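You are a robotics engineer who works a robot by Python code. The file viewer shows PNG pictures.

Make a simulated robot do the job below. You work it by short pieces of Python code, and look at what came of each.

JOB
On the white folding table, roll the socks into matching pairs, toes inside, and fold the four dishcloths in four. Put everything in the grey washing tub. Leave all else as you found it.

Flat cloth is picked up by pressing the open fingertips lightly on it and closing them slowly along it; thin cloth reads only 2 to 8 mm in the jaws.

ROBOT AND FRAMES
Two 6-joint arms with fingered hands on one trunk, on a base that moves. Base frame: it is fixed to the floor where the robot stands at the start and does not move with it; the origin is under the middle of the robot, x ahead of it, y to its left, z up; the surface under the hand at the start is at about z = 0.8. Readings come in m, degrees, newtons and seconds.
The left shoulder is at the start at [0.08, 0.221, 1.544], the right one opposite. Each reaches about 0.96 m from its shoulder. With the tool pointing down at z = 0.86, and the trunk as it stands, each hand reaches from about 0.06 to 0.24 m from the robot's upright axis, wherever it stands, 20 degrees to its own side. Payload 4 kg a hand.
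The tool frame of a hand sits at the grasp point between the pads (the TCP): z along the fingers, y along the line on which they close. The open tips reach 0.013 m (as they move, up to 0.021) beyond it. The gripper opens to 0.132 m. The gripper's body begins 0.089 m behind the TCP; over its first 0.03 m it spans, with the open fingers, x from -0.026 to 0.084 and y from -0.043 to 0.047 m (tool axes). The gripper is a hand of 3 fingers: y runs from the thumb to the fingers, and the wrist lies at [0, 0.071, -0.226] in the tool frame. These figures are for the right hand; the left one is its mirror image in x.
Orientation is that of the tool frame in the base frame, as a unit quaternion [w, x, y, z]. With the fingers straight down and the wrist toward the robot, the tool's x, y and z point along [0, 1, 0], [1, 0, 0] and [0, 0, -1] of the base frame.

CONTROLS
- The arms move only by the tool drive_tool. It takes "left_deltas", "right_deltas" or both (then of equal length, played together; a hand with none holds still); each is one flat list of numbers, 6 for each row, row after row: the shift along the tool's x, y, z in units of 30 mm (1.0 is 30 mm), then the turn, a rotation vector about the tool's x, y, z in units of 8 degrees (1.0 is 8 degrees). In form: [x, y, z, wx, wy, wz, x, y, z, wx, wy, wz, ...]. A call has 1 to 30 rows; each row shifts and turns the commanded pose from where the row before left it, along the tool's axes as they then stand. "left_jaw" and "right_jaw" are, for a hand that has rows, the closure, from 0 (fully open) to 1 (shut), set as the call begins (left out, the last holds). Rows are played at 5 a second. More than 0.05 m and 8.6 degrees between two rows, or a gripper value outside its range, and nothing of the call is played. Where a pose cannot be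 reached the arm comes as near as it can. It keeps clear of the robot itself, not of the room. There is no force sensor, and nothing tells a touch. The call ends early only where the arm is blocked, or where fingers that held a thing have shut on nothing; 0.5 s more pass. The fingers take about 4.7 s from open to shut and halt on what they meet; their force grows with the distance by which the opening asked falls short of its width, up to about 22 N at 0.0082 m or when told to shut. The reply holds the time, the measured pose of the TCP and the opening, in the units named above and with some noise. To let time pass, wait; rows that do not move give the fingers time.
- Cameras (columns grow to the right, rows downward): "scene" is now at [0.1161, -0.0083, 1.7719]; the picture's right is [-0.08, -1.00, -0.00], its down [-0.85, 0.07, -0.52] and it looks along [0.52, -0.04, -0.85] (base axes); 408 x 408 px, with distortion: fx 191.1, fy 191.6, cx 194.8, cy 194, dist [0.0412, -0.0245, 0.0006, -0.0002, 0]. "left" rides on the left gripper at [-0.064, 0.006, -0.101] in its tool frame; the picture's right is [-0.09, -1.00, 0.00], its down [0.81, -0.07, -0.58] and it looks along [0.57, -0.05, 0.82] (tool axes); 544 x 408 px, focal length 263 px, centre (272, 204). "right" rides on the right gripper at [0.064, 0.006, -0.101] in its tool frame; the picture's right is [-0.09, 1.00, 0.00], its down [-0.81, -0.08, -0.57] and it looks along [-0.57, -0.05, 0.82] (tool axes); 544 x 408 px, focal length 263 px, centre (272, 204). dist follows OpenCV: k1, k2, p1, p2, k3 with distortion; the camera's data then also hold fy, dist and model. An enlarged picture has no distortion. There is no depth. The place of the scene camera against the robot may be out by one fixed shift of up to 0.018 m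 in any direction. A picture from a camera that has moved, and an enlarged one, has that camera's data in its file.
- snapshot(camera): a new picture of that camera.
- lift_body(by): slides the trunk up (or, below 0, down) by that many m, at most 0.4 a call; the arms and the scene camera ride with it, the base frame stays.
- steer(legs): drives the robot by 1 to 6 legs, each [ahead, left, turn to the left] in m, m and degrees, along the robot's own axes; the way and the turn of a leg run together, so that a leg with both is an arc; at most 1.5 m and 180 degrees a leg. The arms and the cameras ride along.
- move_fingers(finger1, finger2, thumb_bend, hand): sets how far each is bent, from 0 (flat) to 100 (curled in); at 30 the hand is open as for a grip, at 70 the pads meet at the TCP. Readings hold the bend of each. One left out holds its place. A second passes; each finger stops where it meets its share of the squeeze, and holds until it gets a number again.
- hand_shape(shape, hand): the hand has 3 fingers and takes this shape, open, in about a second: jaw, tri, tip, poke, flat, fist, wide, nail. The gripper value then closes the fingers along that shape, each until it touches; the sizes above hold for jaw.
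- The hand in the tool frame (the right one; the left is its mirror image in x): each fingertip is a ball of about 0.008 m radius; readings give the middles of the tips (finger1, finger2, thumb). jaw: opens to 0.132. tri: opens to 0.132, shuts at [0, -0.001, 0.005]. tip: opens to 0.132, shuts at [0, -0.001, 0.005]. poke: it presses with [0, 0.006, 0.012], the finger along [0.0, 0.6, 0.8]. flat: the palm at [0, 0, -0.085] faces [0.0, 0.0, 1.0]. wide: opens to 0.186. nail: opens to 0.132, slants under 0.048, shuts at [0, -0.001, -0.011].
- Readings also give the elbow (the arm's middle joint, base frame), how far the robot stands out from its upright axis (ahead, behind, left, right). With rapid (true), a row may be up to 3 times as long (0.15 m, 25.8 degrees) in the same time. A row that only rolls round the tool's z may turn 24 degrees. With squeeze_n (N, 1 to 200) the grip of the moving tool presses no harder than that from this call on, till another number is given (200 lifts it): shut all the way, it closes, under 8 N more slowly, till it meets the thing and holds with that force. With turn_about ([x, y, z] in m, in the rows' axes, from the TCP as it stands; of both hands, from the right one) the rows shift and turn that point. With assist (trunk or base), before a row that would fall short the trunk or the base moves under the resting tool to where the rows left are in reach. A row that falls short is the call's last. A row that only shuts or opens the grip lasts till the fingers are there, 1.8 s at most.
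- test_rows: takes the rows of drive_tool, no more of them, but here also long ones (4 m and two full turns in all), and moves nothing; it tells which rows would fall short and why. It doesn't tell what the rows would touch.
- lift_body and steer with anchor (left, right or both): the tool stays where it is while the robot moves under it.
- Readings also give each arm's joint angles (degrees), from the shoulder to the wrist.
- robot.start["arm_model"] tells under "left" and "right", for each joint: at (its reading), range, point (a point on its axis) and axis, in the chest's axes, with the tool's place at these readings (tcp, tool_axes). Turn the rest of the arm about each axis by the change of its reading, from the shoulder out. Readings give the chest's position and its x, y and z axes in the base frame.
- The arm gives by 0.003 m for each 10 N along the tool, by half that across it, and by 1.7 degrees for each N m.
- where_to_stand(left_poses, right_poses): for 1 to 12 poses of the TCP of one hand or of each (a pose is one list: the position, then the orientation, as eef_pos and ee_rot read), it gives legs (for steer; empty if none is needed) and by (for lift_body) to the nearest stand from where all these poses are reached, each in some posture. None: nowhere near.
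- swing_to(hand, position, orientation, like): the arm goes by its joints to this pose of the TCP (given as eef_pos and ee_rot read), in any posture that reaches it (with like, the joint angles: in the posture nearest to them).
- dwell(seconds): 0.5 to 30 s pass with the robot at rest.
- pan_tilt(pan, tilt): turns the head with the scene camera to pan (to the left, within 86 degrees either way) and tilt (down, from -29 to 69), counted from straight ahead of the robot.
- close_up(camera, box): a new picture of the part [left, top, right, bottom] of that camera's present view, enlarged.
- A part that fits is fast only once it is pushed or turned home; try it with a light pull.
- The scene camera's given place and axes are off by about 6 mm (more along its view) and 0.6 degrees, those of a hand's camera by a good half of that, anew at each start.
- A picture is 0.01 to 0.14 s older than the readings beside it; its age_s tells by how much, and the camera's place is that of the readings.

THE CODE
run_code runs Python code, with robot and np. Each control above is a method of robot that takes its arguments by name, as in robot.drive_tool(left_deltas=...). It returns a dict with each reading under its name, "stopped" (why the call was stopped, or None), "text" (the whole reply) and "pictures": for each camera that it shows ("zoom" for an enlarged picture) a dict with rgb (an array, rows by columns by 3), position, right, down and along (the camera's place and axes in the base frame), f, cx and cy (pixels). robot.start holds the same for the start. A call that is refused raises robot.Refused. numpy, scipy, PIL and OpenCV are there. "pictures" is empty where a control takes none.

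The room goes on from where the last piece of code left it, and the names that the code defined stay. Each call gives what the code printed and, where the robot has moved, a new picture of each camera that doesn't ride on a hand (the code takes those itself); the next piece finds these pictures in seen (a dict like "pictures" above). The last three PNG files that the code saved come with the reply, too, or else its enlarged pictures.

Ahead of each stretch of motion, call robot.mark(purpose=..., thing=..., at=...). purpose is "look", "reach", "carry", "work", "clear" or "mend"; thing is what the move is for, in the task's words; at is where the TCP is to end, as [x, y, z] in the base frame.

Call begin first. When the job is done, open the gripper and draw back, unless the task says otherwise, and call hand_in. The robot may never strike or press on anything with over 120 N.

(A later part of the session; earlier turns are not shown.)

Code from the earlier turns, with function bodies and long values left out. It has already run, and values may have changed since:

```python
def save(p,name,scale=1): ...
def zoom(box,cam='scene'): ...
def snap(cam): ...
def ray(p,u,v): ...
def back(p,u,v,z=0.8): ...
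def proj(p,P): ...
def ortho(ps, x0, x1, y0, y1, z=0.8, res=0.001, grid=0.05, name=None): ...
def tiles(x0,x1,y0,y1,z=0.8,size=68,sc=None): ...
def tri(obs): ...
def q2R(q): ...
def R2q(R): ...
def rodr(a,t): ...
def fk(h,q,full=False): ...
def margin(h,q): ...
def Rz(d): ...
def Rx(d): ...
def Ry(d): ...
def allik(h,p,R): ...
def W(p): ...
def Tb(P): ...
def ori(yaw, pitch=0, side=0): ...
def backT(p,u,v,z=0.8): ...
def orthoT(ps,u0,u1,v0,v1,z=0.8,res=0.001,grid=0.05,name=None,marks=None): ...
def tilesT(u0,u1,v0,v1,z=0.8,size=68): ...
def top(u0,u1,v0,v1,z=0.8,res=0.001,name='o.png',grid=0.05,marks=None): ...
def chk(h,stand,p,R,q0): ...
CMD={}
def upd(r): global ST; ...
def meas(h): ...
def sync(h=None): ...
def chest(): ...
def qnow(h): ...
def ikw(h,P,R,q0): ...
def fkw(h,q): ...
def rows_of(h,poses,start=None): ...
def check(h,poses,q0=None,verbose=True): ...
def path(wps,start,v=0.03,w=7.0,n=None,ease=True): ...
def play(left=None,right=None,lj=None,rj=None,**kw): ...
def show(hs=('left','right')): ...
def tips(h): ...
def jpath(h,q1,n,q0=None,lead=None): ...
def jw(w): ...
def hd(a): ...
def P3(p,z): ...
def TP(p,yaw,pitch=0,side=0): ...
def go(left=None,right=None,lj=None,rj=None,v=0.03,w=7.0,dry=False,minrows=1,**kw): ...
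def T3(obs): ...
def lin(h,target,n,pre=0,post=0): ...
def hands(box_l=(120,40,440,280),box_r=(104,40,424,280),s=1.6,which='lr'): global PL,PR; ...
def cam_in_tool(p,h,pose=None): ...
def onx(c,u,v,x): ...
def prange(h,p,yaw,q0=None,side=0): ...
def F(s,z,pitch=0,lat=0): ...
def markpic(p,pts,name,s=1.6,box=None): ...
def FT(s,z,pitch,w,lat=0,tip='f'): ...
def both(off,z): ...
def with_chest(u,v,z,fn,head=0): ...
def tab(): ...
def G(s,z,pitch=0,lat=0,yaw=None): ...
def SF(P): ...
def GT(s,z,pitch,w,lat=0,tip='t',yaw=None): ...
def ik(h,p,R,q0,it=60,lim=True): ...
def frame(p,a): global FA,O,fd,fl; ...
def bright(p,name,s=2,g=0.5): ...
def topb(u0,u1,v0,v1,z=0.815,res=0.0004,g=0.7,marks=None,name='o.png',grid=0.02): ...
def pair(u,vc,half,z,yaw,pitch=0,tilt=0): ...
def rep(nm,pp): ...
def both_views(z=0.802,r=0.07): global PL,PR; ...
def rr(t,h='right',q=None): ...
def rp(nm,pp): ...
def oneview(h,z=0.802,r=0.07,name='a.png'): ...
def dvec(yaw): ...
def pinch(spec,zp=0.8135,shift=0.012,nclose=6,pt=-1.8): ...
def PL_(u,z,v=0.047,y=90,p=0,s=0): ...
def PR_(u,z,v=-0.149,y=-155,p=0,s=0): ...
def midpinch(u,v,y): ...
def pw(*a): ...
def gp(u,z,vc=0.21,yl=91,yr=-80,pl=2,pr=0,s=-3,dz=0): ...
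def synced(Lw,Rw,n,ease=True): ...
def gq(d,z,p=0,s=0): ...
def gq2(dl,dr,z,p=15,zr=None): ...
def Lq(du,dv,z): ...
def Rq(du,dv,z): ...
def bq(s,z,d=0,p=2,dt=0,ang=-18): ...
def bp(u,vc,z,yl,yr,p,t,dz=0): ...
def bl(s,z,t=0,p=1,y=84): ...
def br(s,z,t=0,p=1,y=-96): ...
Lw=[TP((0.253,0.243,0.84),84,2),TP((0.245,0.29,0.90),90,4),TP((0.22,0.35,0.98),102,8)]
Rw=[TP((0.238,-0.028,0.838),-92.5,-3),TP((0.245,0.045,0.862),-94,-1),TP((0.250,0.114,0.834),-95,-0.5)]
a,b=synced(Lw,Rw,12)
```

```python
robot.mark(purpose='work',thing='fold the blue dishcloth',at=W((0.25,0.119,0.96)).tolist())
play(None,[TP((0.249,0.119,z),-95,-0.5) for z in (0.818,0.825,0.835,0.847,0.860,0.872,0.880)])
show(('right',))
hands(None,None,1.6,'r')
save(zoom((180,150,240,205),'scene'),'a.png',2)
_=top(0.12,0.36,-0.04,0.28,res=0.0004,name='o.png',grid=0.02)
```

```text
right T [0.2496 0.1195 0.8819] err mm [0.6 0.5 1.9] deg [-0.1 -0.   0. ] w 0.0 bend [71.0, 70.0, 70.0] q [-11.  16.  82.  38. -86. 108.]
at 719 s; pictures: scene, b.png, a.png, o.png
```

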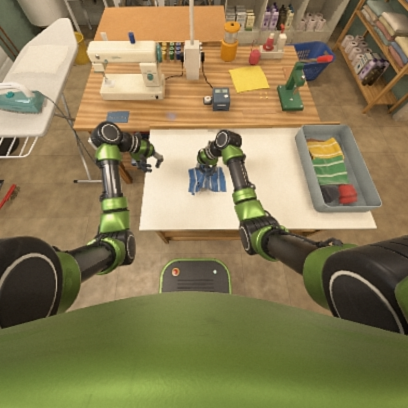

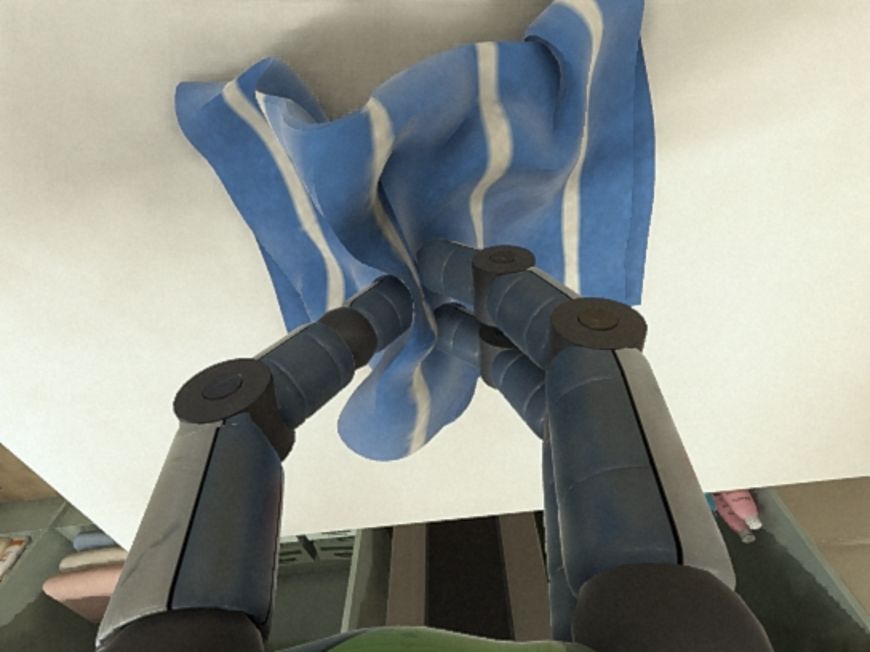

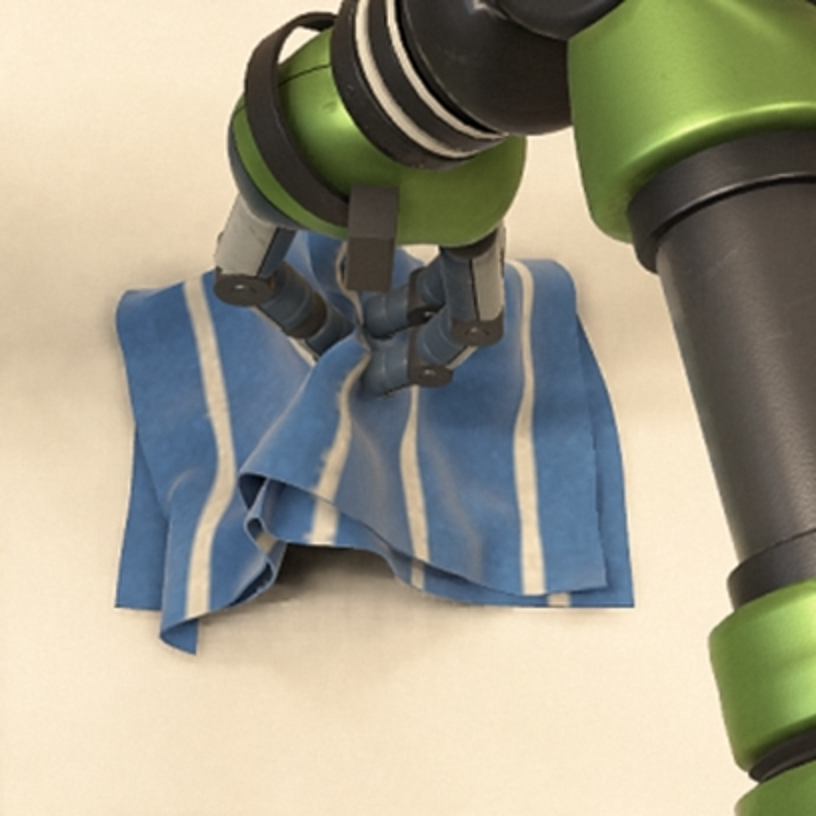

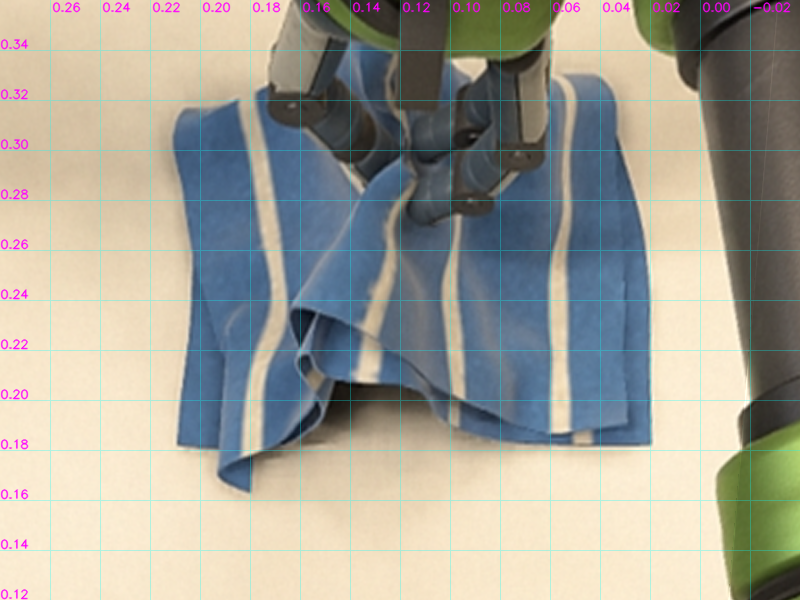

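```python
play(None,[TP((0.249,0.119,z),-95,-0.5) for z in (0.892,0.908,0.926,0.945,0.964,0.982,0.995,1.0)])
show(('right',))
hands(None,None,1.6,'lr')
save(zoom((175,135,245,205),'scene'),'o.png',2)
Rw=[TP((0.255,0.08,1.04),-100,0),TP((0.29,-0.10,1.058),-125,4),TP((0.325,-0.33,1.055),-155,9),TP((0.355,-0.50,1.055),-173,13)]
_=go(None,Rw,dry=True,v=0.025)
```

```text
right T [0.2492 0.1193 1.0018] err mm [0.2 0.3 1.8] deg [-0.1 -0.   0. ] w 0.0 bend [71.0, 70.0, 70.0] q [ -11.   20.   97.   38. -101.  119.]
right rows 27 min margin 10 max joint step 7 bad [] end q [ 45.  54.  43.  44. -65. 120.]
at 722 s; pictures: scene, a.png, b.png, o.png
```

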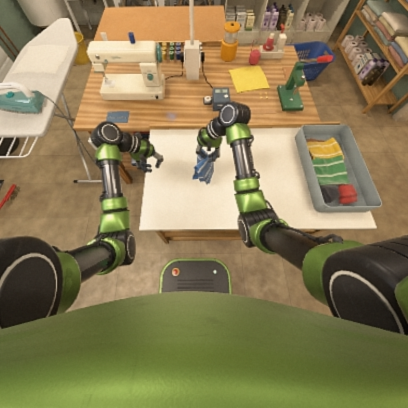

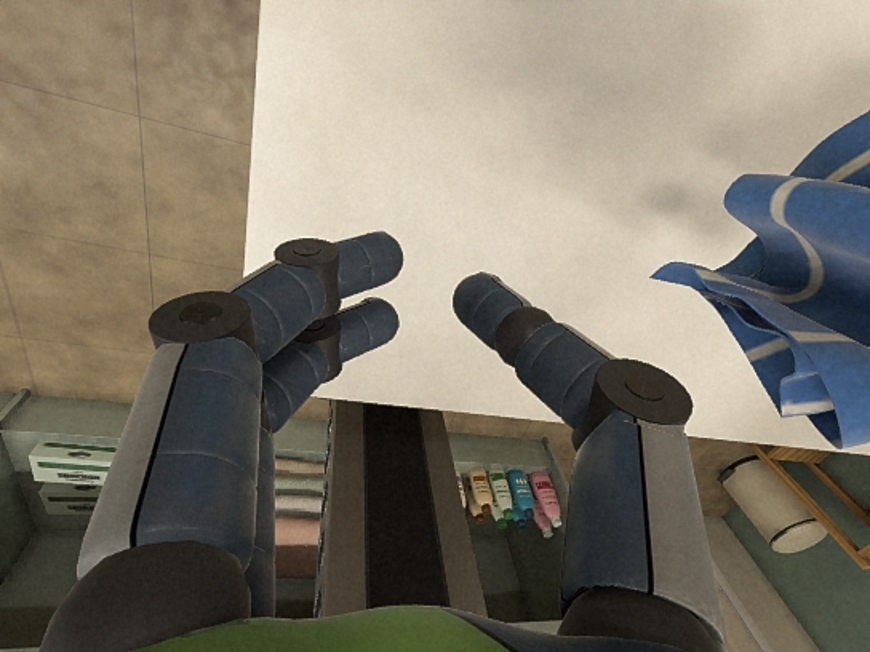

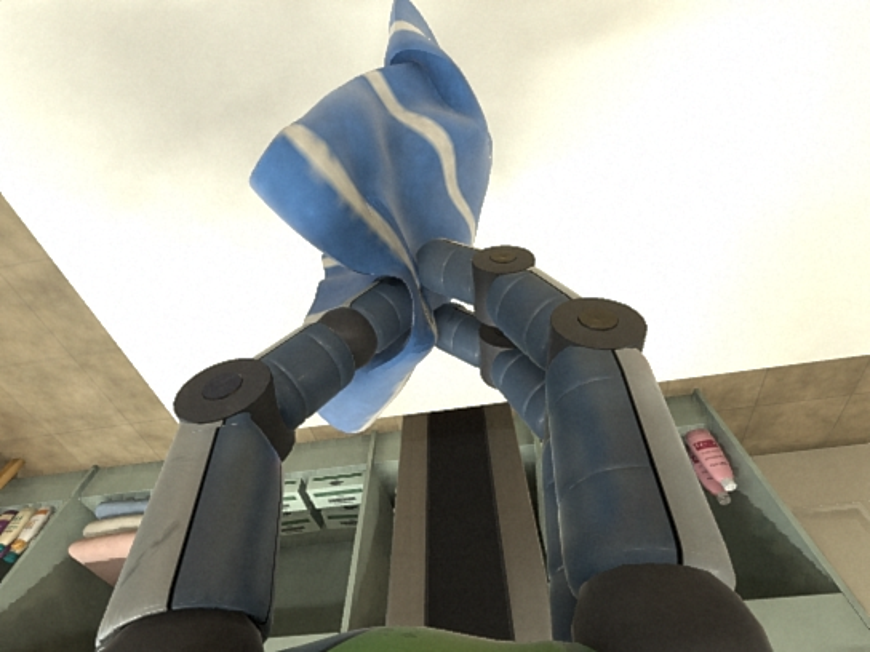

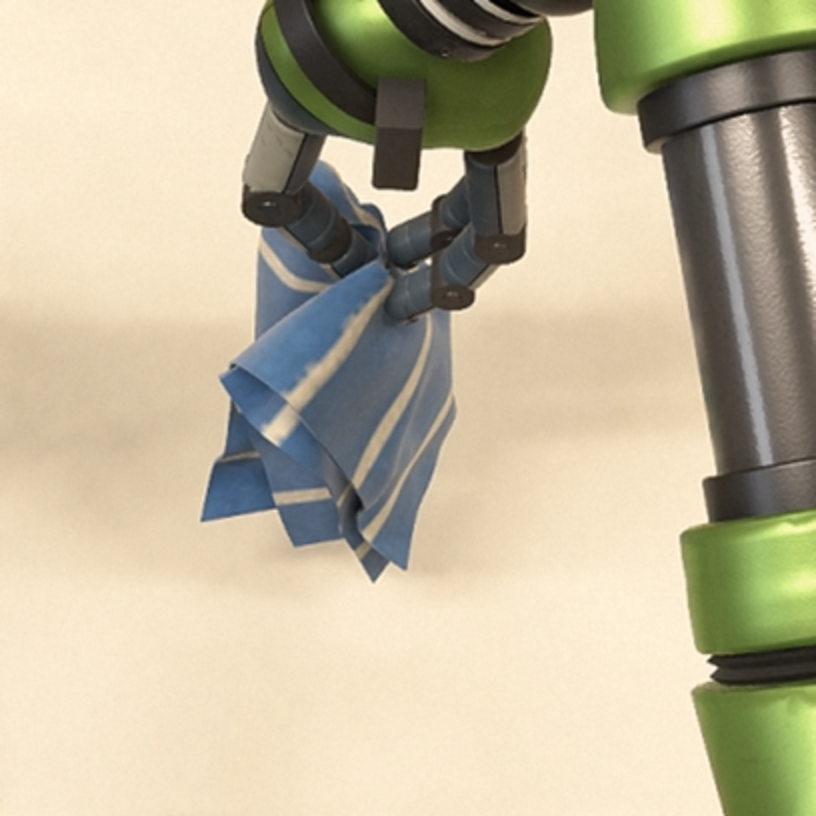

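```python
Rw=[TP((0.255,0.08,1.045),-100,0),TP((0.29,-0.10,1.07),-125,4),TP((0.325,-0.33,1.07),-155,9),TP((0.355,-0.50,1.06),-173,13)]
ps=go(None,Rw,dry=True,v=0.025)
robot.mark(purpose='carry',thing='blue dishcloth',at=W((0.355,-0.50,1.06)).tolist())
go(None,Rw,v=0.025)
play(None,[CMD['right']]*2)
show(('right',))
hands(None,None,1.6,'r')
save(zoom((295,112,385,212),'scene'),'o.png',2)
```

```text
right rows 28 min margin 10 max joint step 7 bad [] end q [ 45.  54.  44.  44. -66. 121.]
right T [ 0.3575 -0.4985  1.0631] err mm [2.5 1.5 3.1] deg [-0.  -0.1 -0.5] w 0.0 bend [71.0, 70.0, 70.0] q [ 45.  52.  47.  43. -67. 122.]
at 729 s; pictures: scene, b.png, o.png
```

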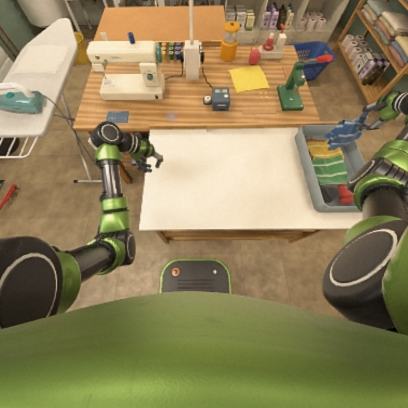

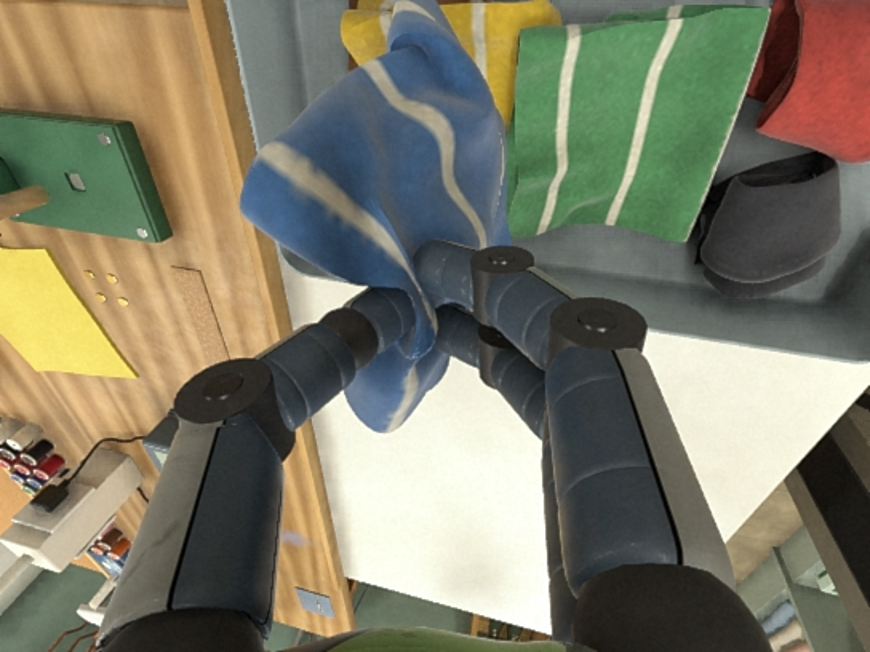

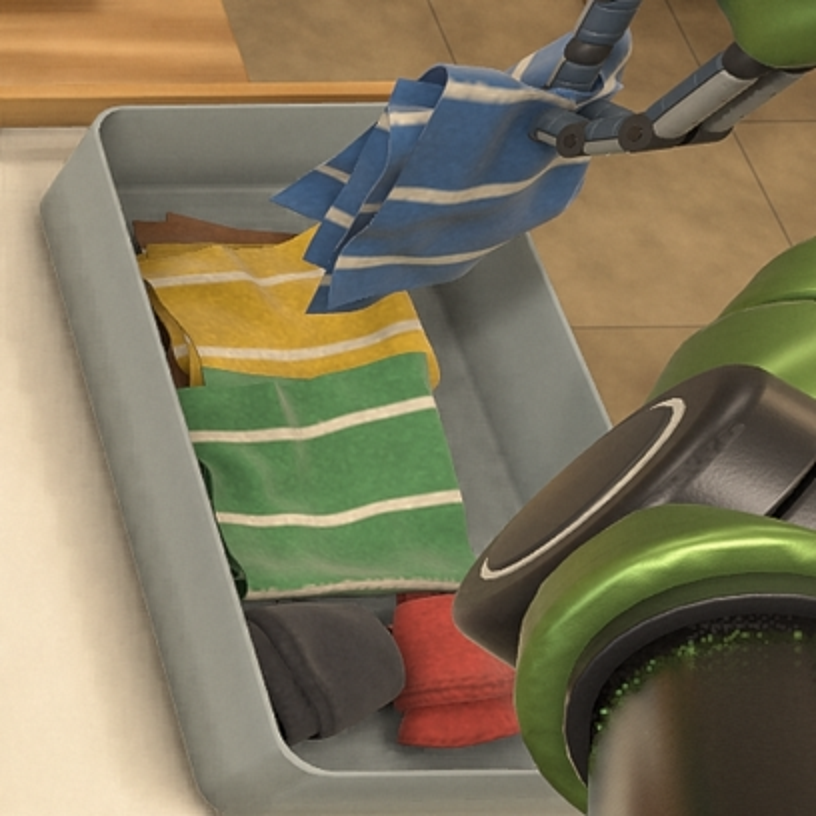

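```python
robot.mark(purpose='carry',thing='blue dishcloth',at=W((0.245,-0.503,0.866)).tolist())
upd(robot.lift_body(by=-0.06)); sync(); show()
lay=[TP((0.347,-0.501,0.990),-174,13),TP((0.326,-0.502,0.964),-175,15),TP((0.303,-0.503,0.934),-176,18),TP((0.281,-0.503,0.905),-177,22),TP((0.262,-0.503,0.882),-178,25),TP((0.247,-0.503,0.869),-178,24)]
_=go(None,lay,dry=True,v=0.014)
hands(None,None,1.6,'r')
save(zoom((295,112,385,212),'scene'),'o.png',2)
```

```text
left T [0.2198 0.3482 0.9209] err mm [0. 0. 0.] deg [0. 0. 0.] w 0.0163 bend [65.0, 65.0, 65.0] q [   7.   10.  104.   50. -102.  112.]
right T [ 0.3575 -0.4989  1.0036] err mm [0. 0. 0.] deg [0. 0. 0.] w 0.0 bend [71.0, 70.0, 70.0] q [ 45.  52.  47.  43. -67. 122.]
right rows 14 min margin 43 max joint step 2 bad [] end q [ 55.  31.  58.  60. -60. 105.]
at 731 s; pictures: scene, b.png, o.png
```

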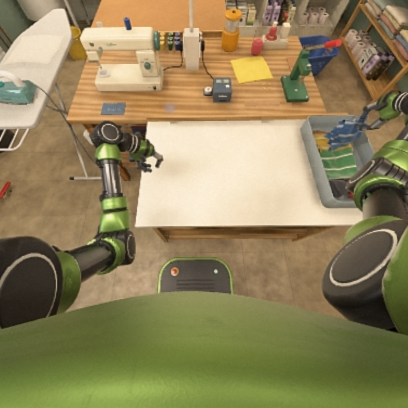

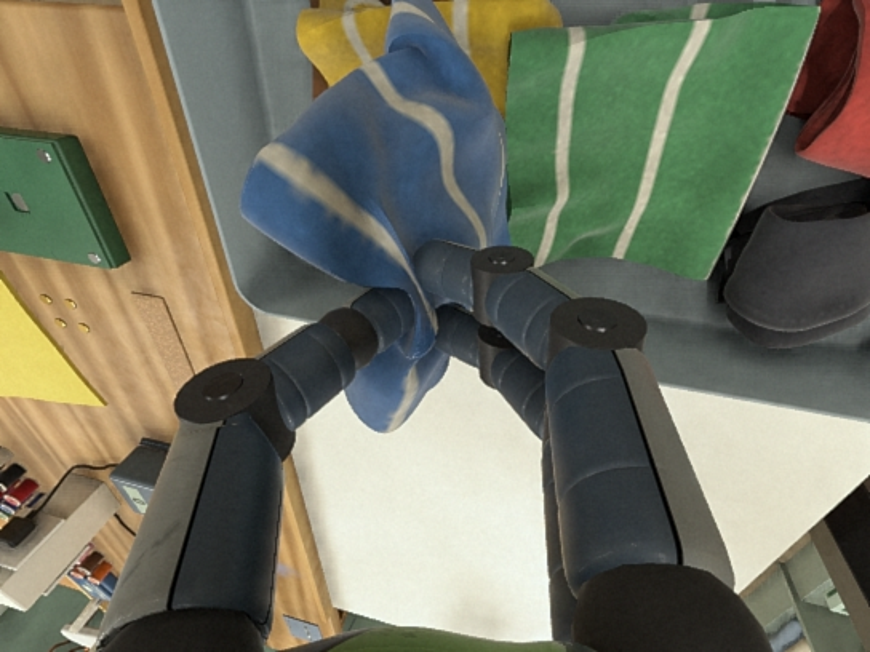

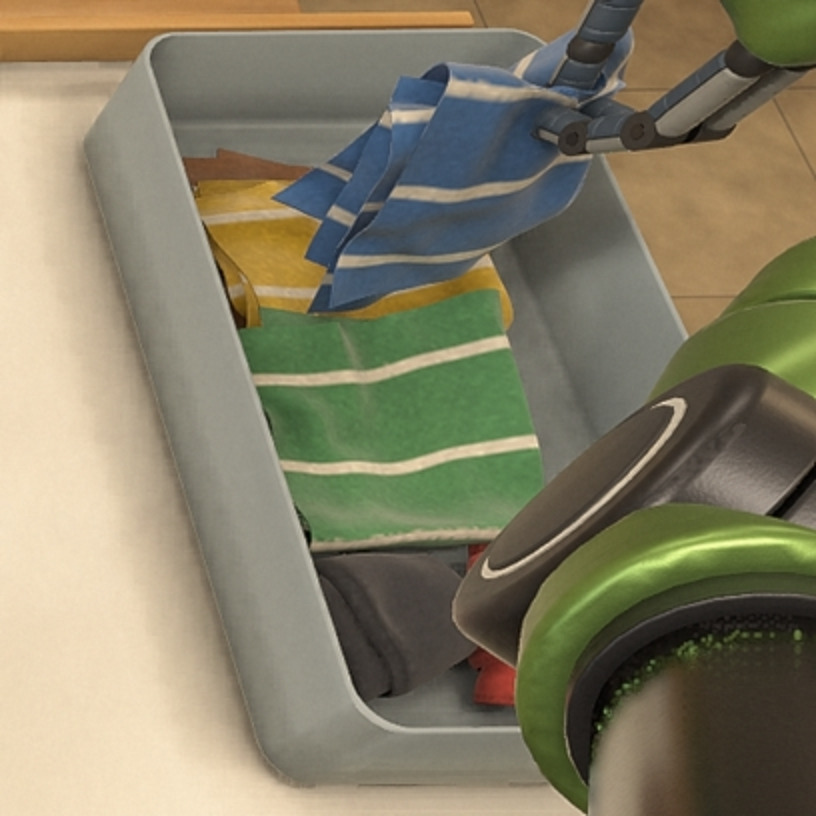

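```python
robot.mark(purpose='work',thing='fold the blue dishcloth',at=W((0.247,-0.503,0.869)).tolist())
ps=go(None,lay,dry=True,v=0.014)['right']
play(None,ps[:7]); show(('right',))
hands(None,None,1.6,'r')
save(zoom((300,117,380,197),'scene'),'o.png',2)
```

```text
right rows 14 min margin 43 max joint step 2 bad [] end q [ 55.  31.  58.  60. -60. 105.]
right T [ 0.3029 -0.5022  0.9351] err mm [-0.8  0.8  0.1] deg [-0.3  0.3  0.1] w 0.0 bend [71.0, 70.0, 70.0] q [ 49.  40.  57.  49. -64. 118.]
at 734 s; pictures: scene, b.png, o.png
```

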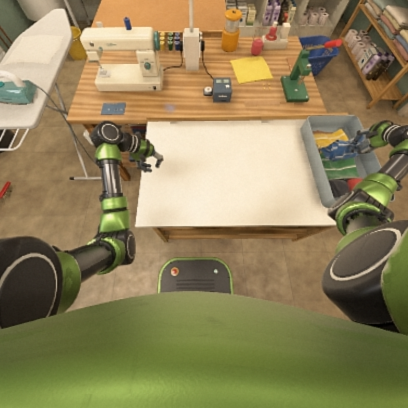

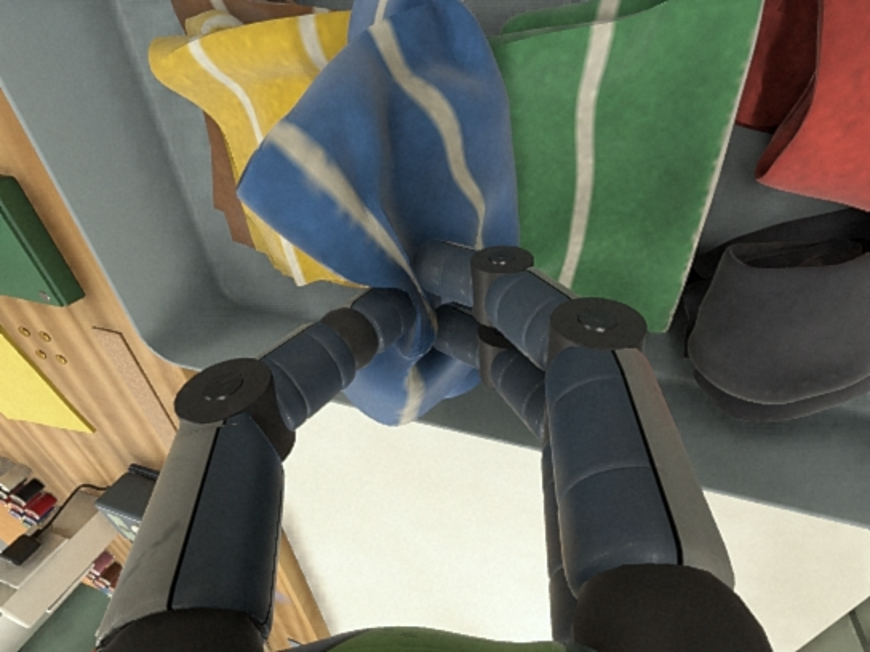

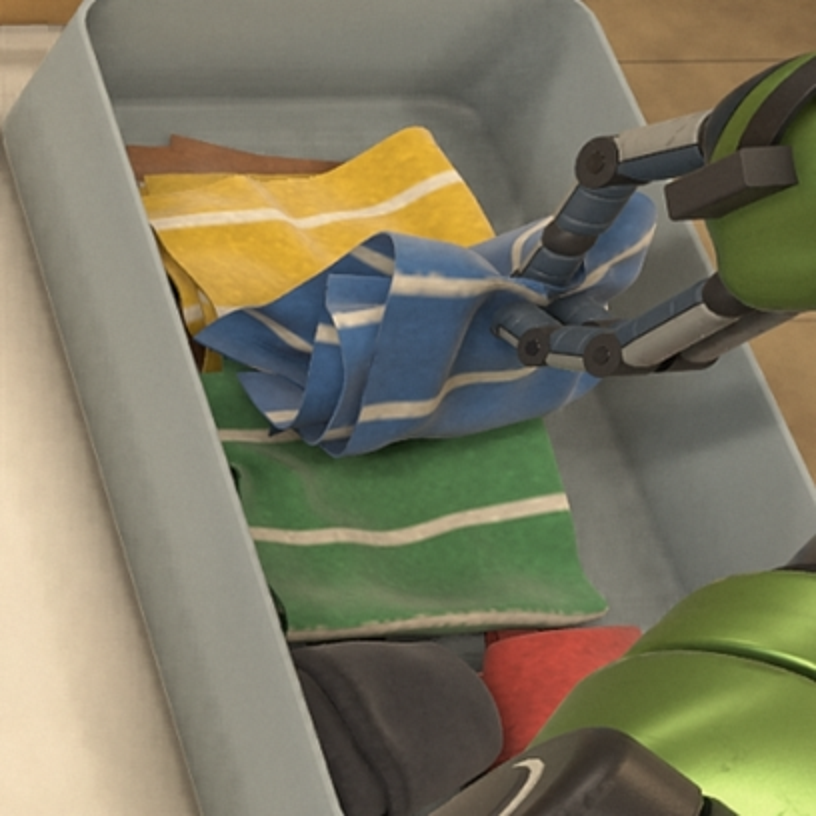

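```python
play(None,ps[7:]); show(('right',)); print(tips('right'))
hands(None,None,1.6,'r')
save(zoom((300,122,380,202),'scene'),'o.png',2)
```

```text
right T [ 0.2463 -0.5021  0.869 ] err mm [-0.7  0.9  0. ] deg [0.1 0.1 0. ] w 0.0 bend [71.0, 71.0, 70.0] q [ 55.  30.  60.  60. -61. 106.]
[[ 0.2434 -0.5142  0.862 ]
 [ 0.2431 -0.4898  0.8607]
 [ 0.2557 -0.5012  0.8686]]
at 736 s; pictures: scene, b.png, o.png
```

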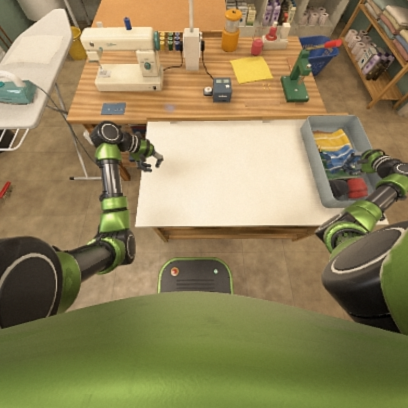

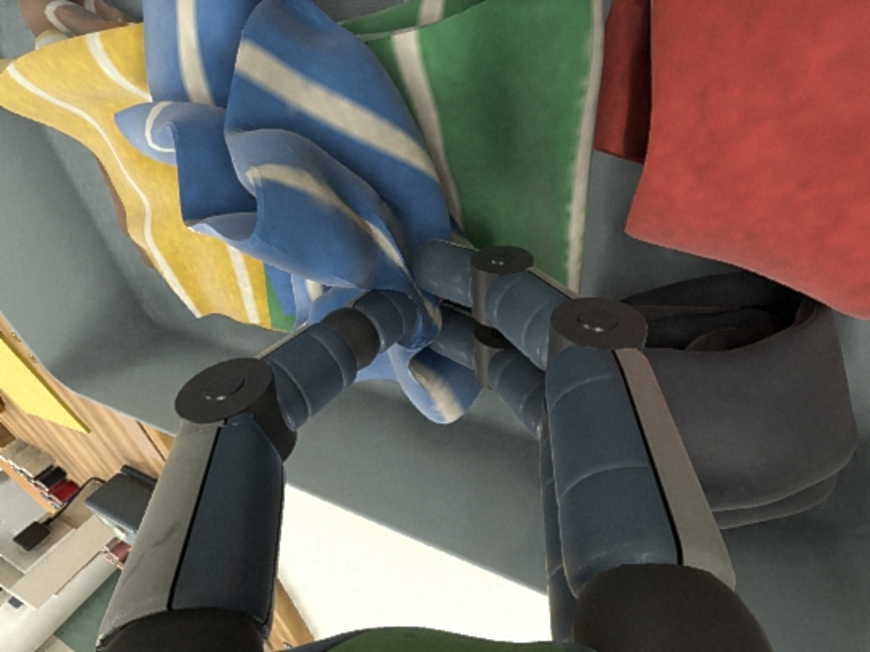

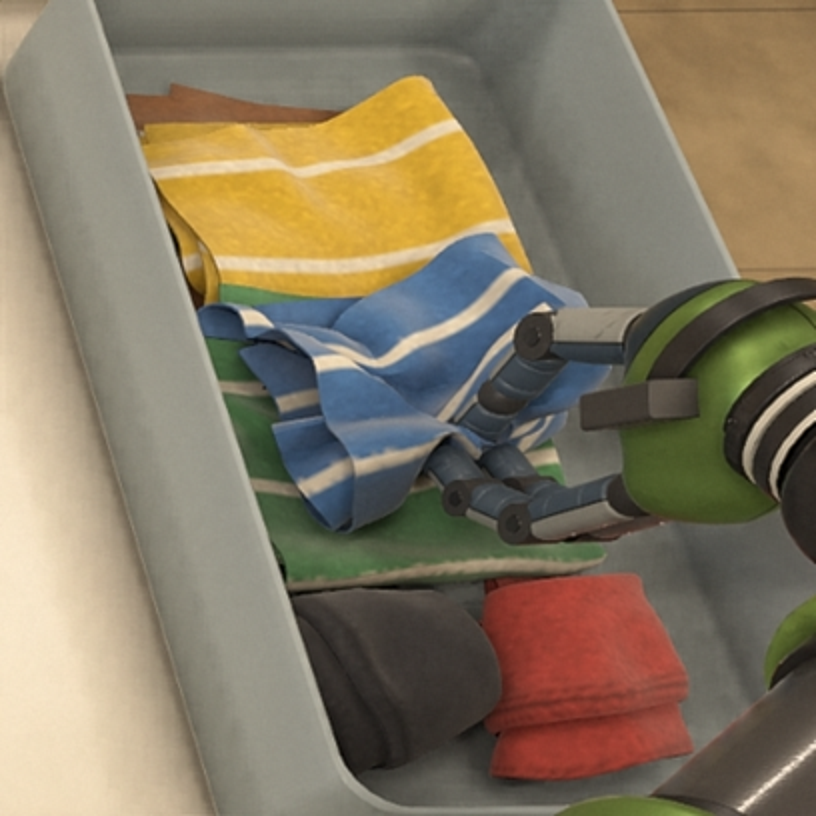

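```python
save(zoom((318,142,364,180),'scene'),'o.png',2.2)
PR=snap('right'); save(zoom((40,0,340,280),'right'),'b.png',1.8)
_=top(0.16,0.50,-0.66,-0.38,z=0.84,res=0.0004,name='a.png',grid=0.02)
```

```text
at 736 s; pictures: o.png, b.png, a.png
```

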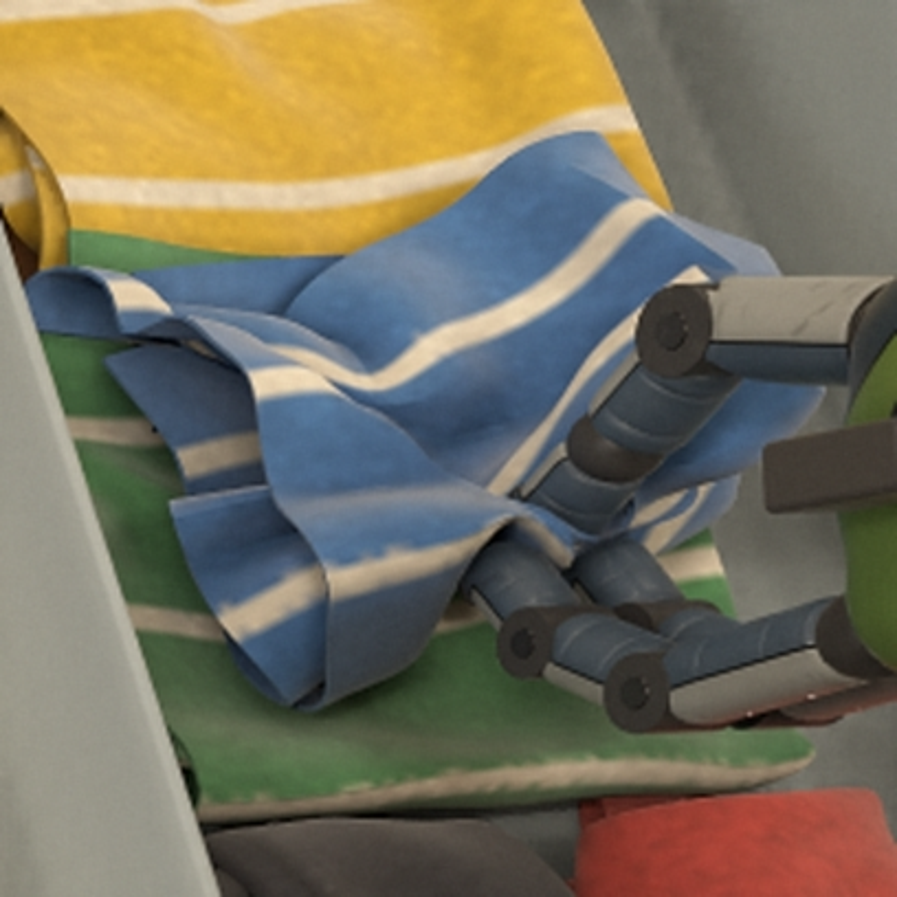

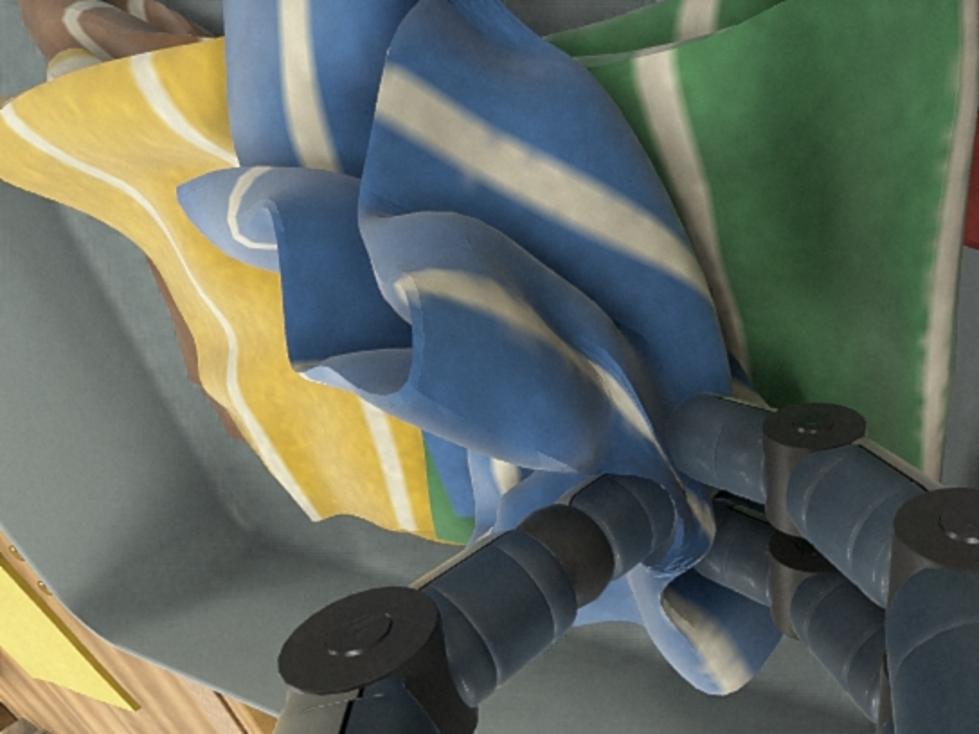

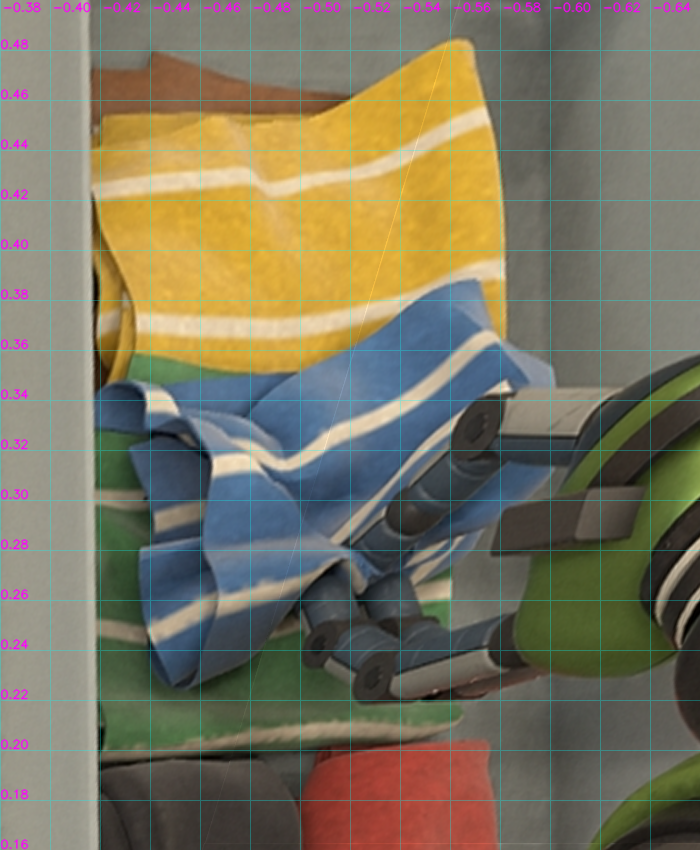

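```python
lay2=[TP((0.236,-0.502,0.868),-188,26),TP((0.226,-0.500,0.866),-198,27)]
ps=go(None,lay2,dry=True,v=0.006,w=4)
robot.mark(purpose='work',thing='fold the blue dishcloth',at=W((0.226,-0.500,0.866)).tolist())
go(None,lay2,v=0.006,w=4); show(('right',)); print(tips('right'))
save(zoom((312,138,372,188),'scene'),'o.png',2.2)
hands(None,None,1.6,'r')
```

```text
right rows 7 min margin 48 max joint step 4 bad [] end q [ 53.  20.  74.  50. -43. 124.]
right T [ 0.2248 -0.4984  0.8657] err mm [-1.2  1.6 -0.3] deg [0.  0.3 0.2] w 0.0 bend [71.0, 71.0, 70.0] q [ 53.  19.  76.  50. -44. 124.]
[[ 0.2183 -0.5088  0.8586]
 [ 0.2261 -0.4859  0.858 ]
 [ 0.233  -0.501   0.865 ]]
at 738 s; pictures: scene, o.png, b.png
```

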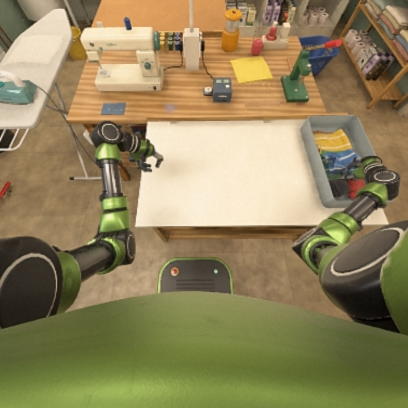

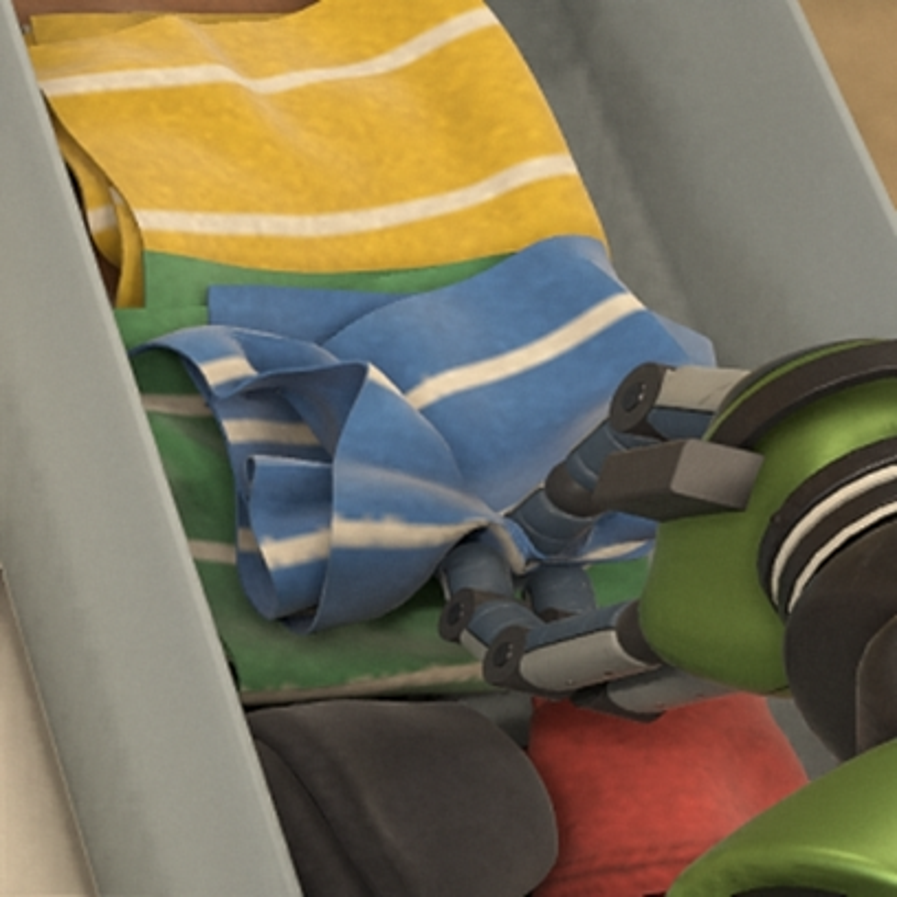

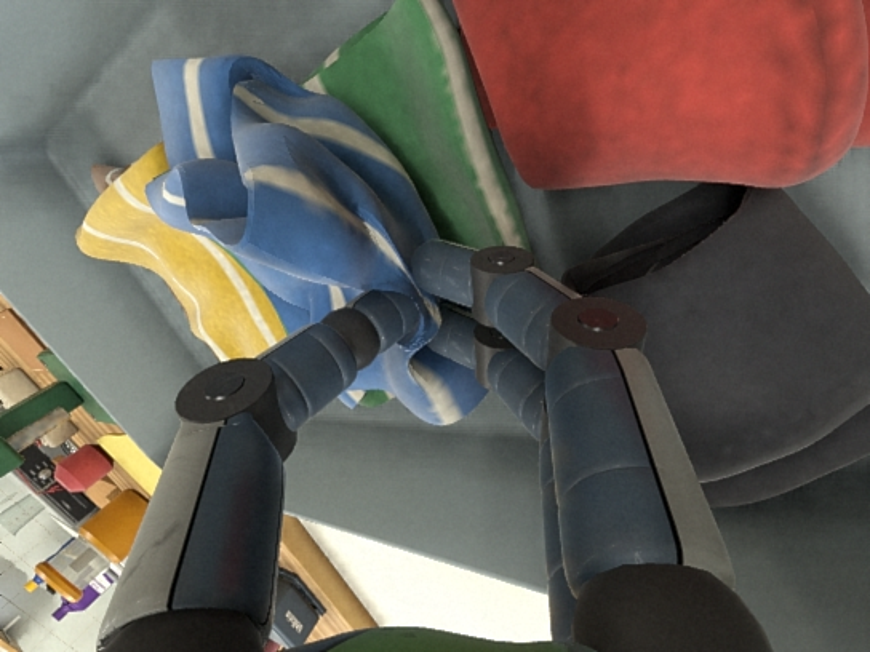

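```python
robot.mark(purpose='clear',thing='blue dishcloth',at=W((0.226,-0.500,0.866)).tolist())
play(None,lin('right',TP((0.226,-0.500,0.864),-190,19),4,post=2),rj=jw(0.02))
show(('right',)); print(tips('right'))
save(zoom((312,138,372,188),'scene'),'o.png',2.2)
hands(None,None,1.6,'r')
```

```text
right T [ 0.2259 -0.4995  0.8634] err mm [-0.1  0.5 -0.6] deg [-0.1  0.2  0.5] w 0.0209 bend [64.0, 64.0, 64.0] q [ 53.  25.  70.  46. -54. 124.]
[[ 0.2083 -0.5083  0.8528]
 [ 0.2136 -0.4841  0.8527]
 [ 0.2444 -0.5027  0.8659]]
at 740 s; pictures: scene, o.png, b.png
```

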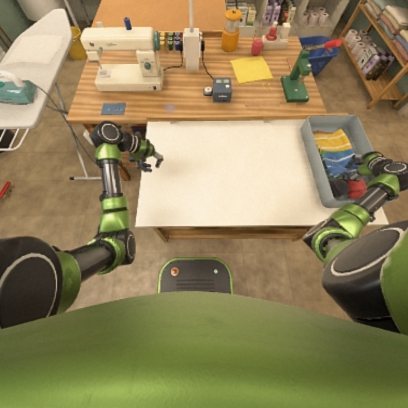

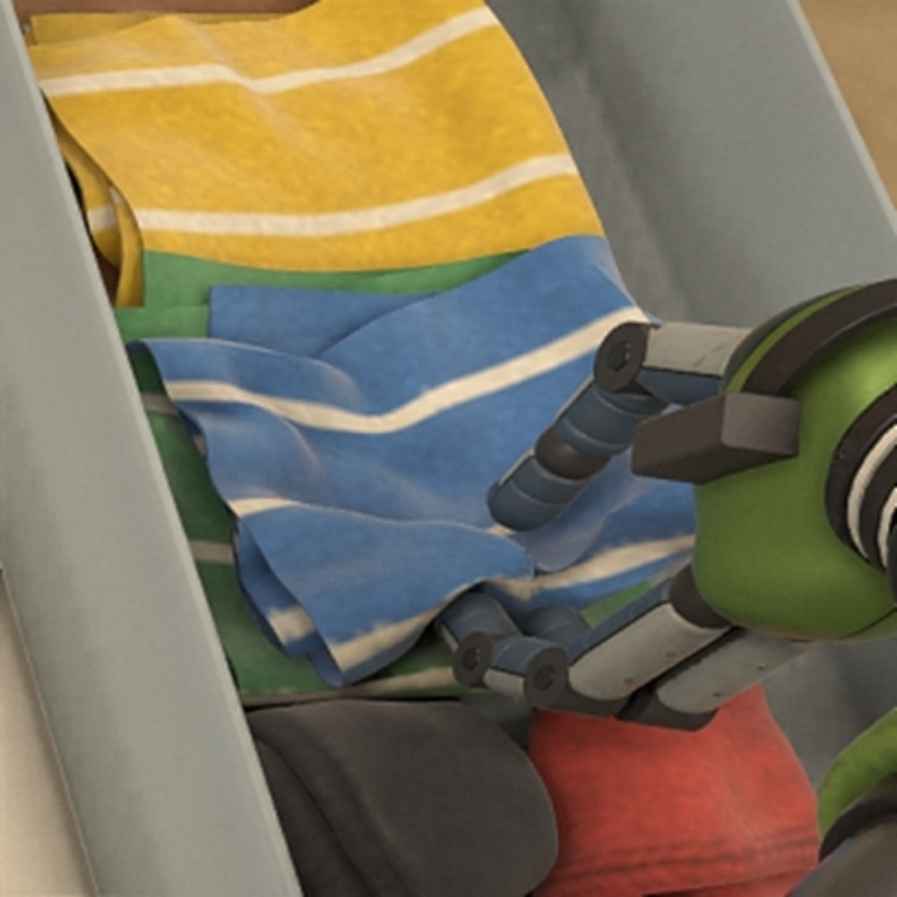

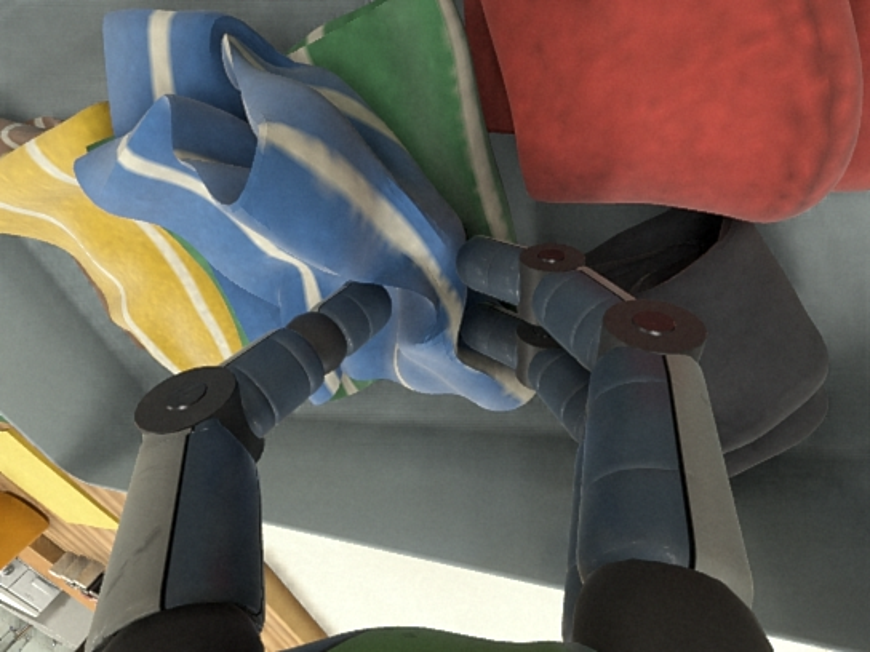

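```python
br_=[TP((0.216,-0.501,0.868),-189,6),TP((0.203,-0.502,0.872),-187,-4),TP((0.200,-0.500,0.905),-184,-4)]
go(None,br_,v=0.008,w=5)
show(('right',)); print(tips('right'))
save(zoom((312,138,372,188),'scene'),'o.png',2.2)
hands(None,None,1.6,'r')
```

```text
right T [ 0.1996 -0.4995  0.9044] err mm [-0.4  0.5 -0.6] deg [-0.2  0.1  0.6] w 0.0209 bend [64.0, 64.0, 64.0] q [ 50.  35.  67.  25. -76. 134.]
[[ 0.1801 -0.5099  0.9009]
 [ 0.1827 -0.4853  0.9004]
 [ 0.2178 -0.5007  0.8993]]
at 742 s; pictures: scene, o.png, b.png
```

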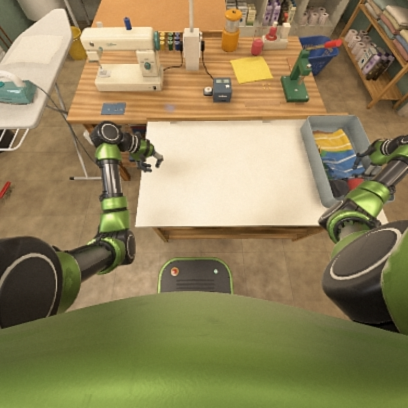

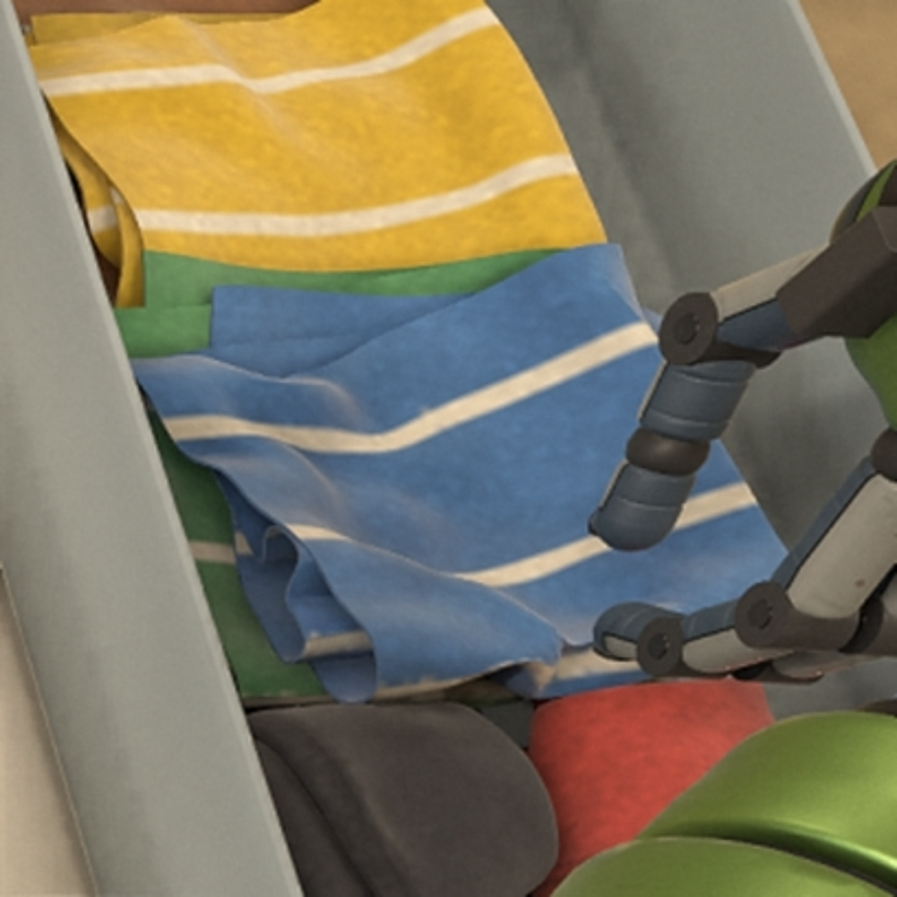

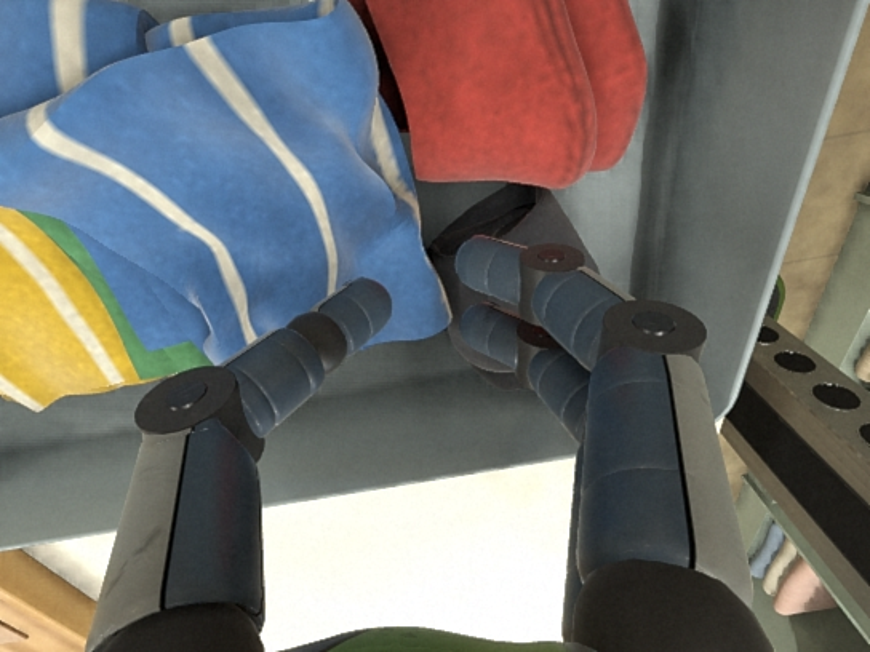

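```python
out=[TP((0.215,-0.49,0.95),-182,-2),TP((0.25,-0.455,0.99),-178,0)]
robot.mark(purpose='clear',thing='blue dishcloth',at=W((0.25,-0.455,0.99)).tolist())
go(None,out,v=0.018,w=5)
show(('right',))
save(zoom((305,122,375,197),'scene'),'o.png',2.2)
hands(None,None,1.8,'r')
_=top(0.08,0.54,-0.66,-0.38,z=0.84,res=0.0005,name='a.png',grid=0.02)
```

```text
right T [ 0.2498 -0.4541  0.9891] err mm [-0.2  0.9 -0.9] deg [-0.1  0.1  0.5] w 0.0209 bend [64.0, 64.0, 64.0] q [ 45.  37.  78.  28. -85. 138.]
at 744 s; pictures: scene, o.png, b.png, a.png
```

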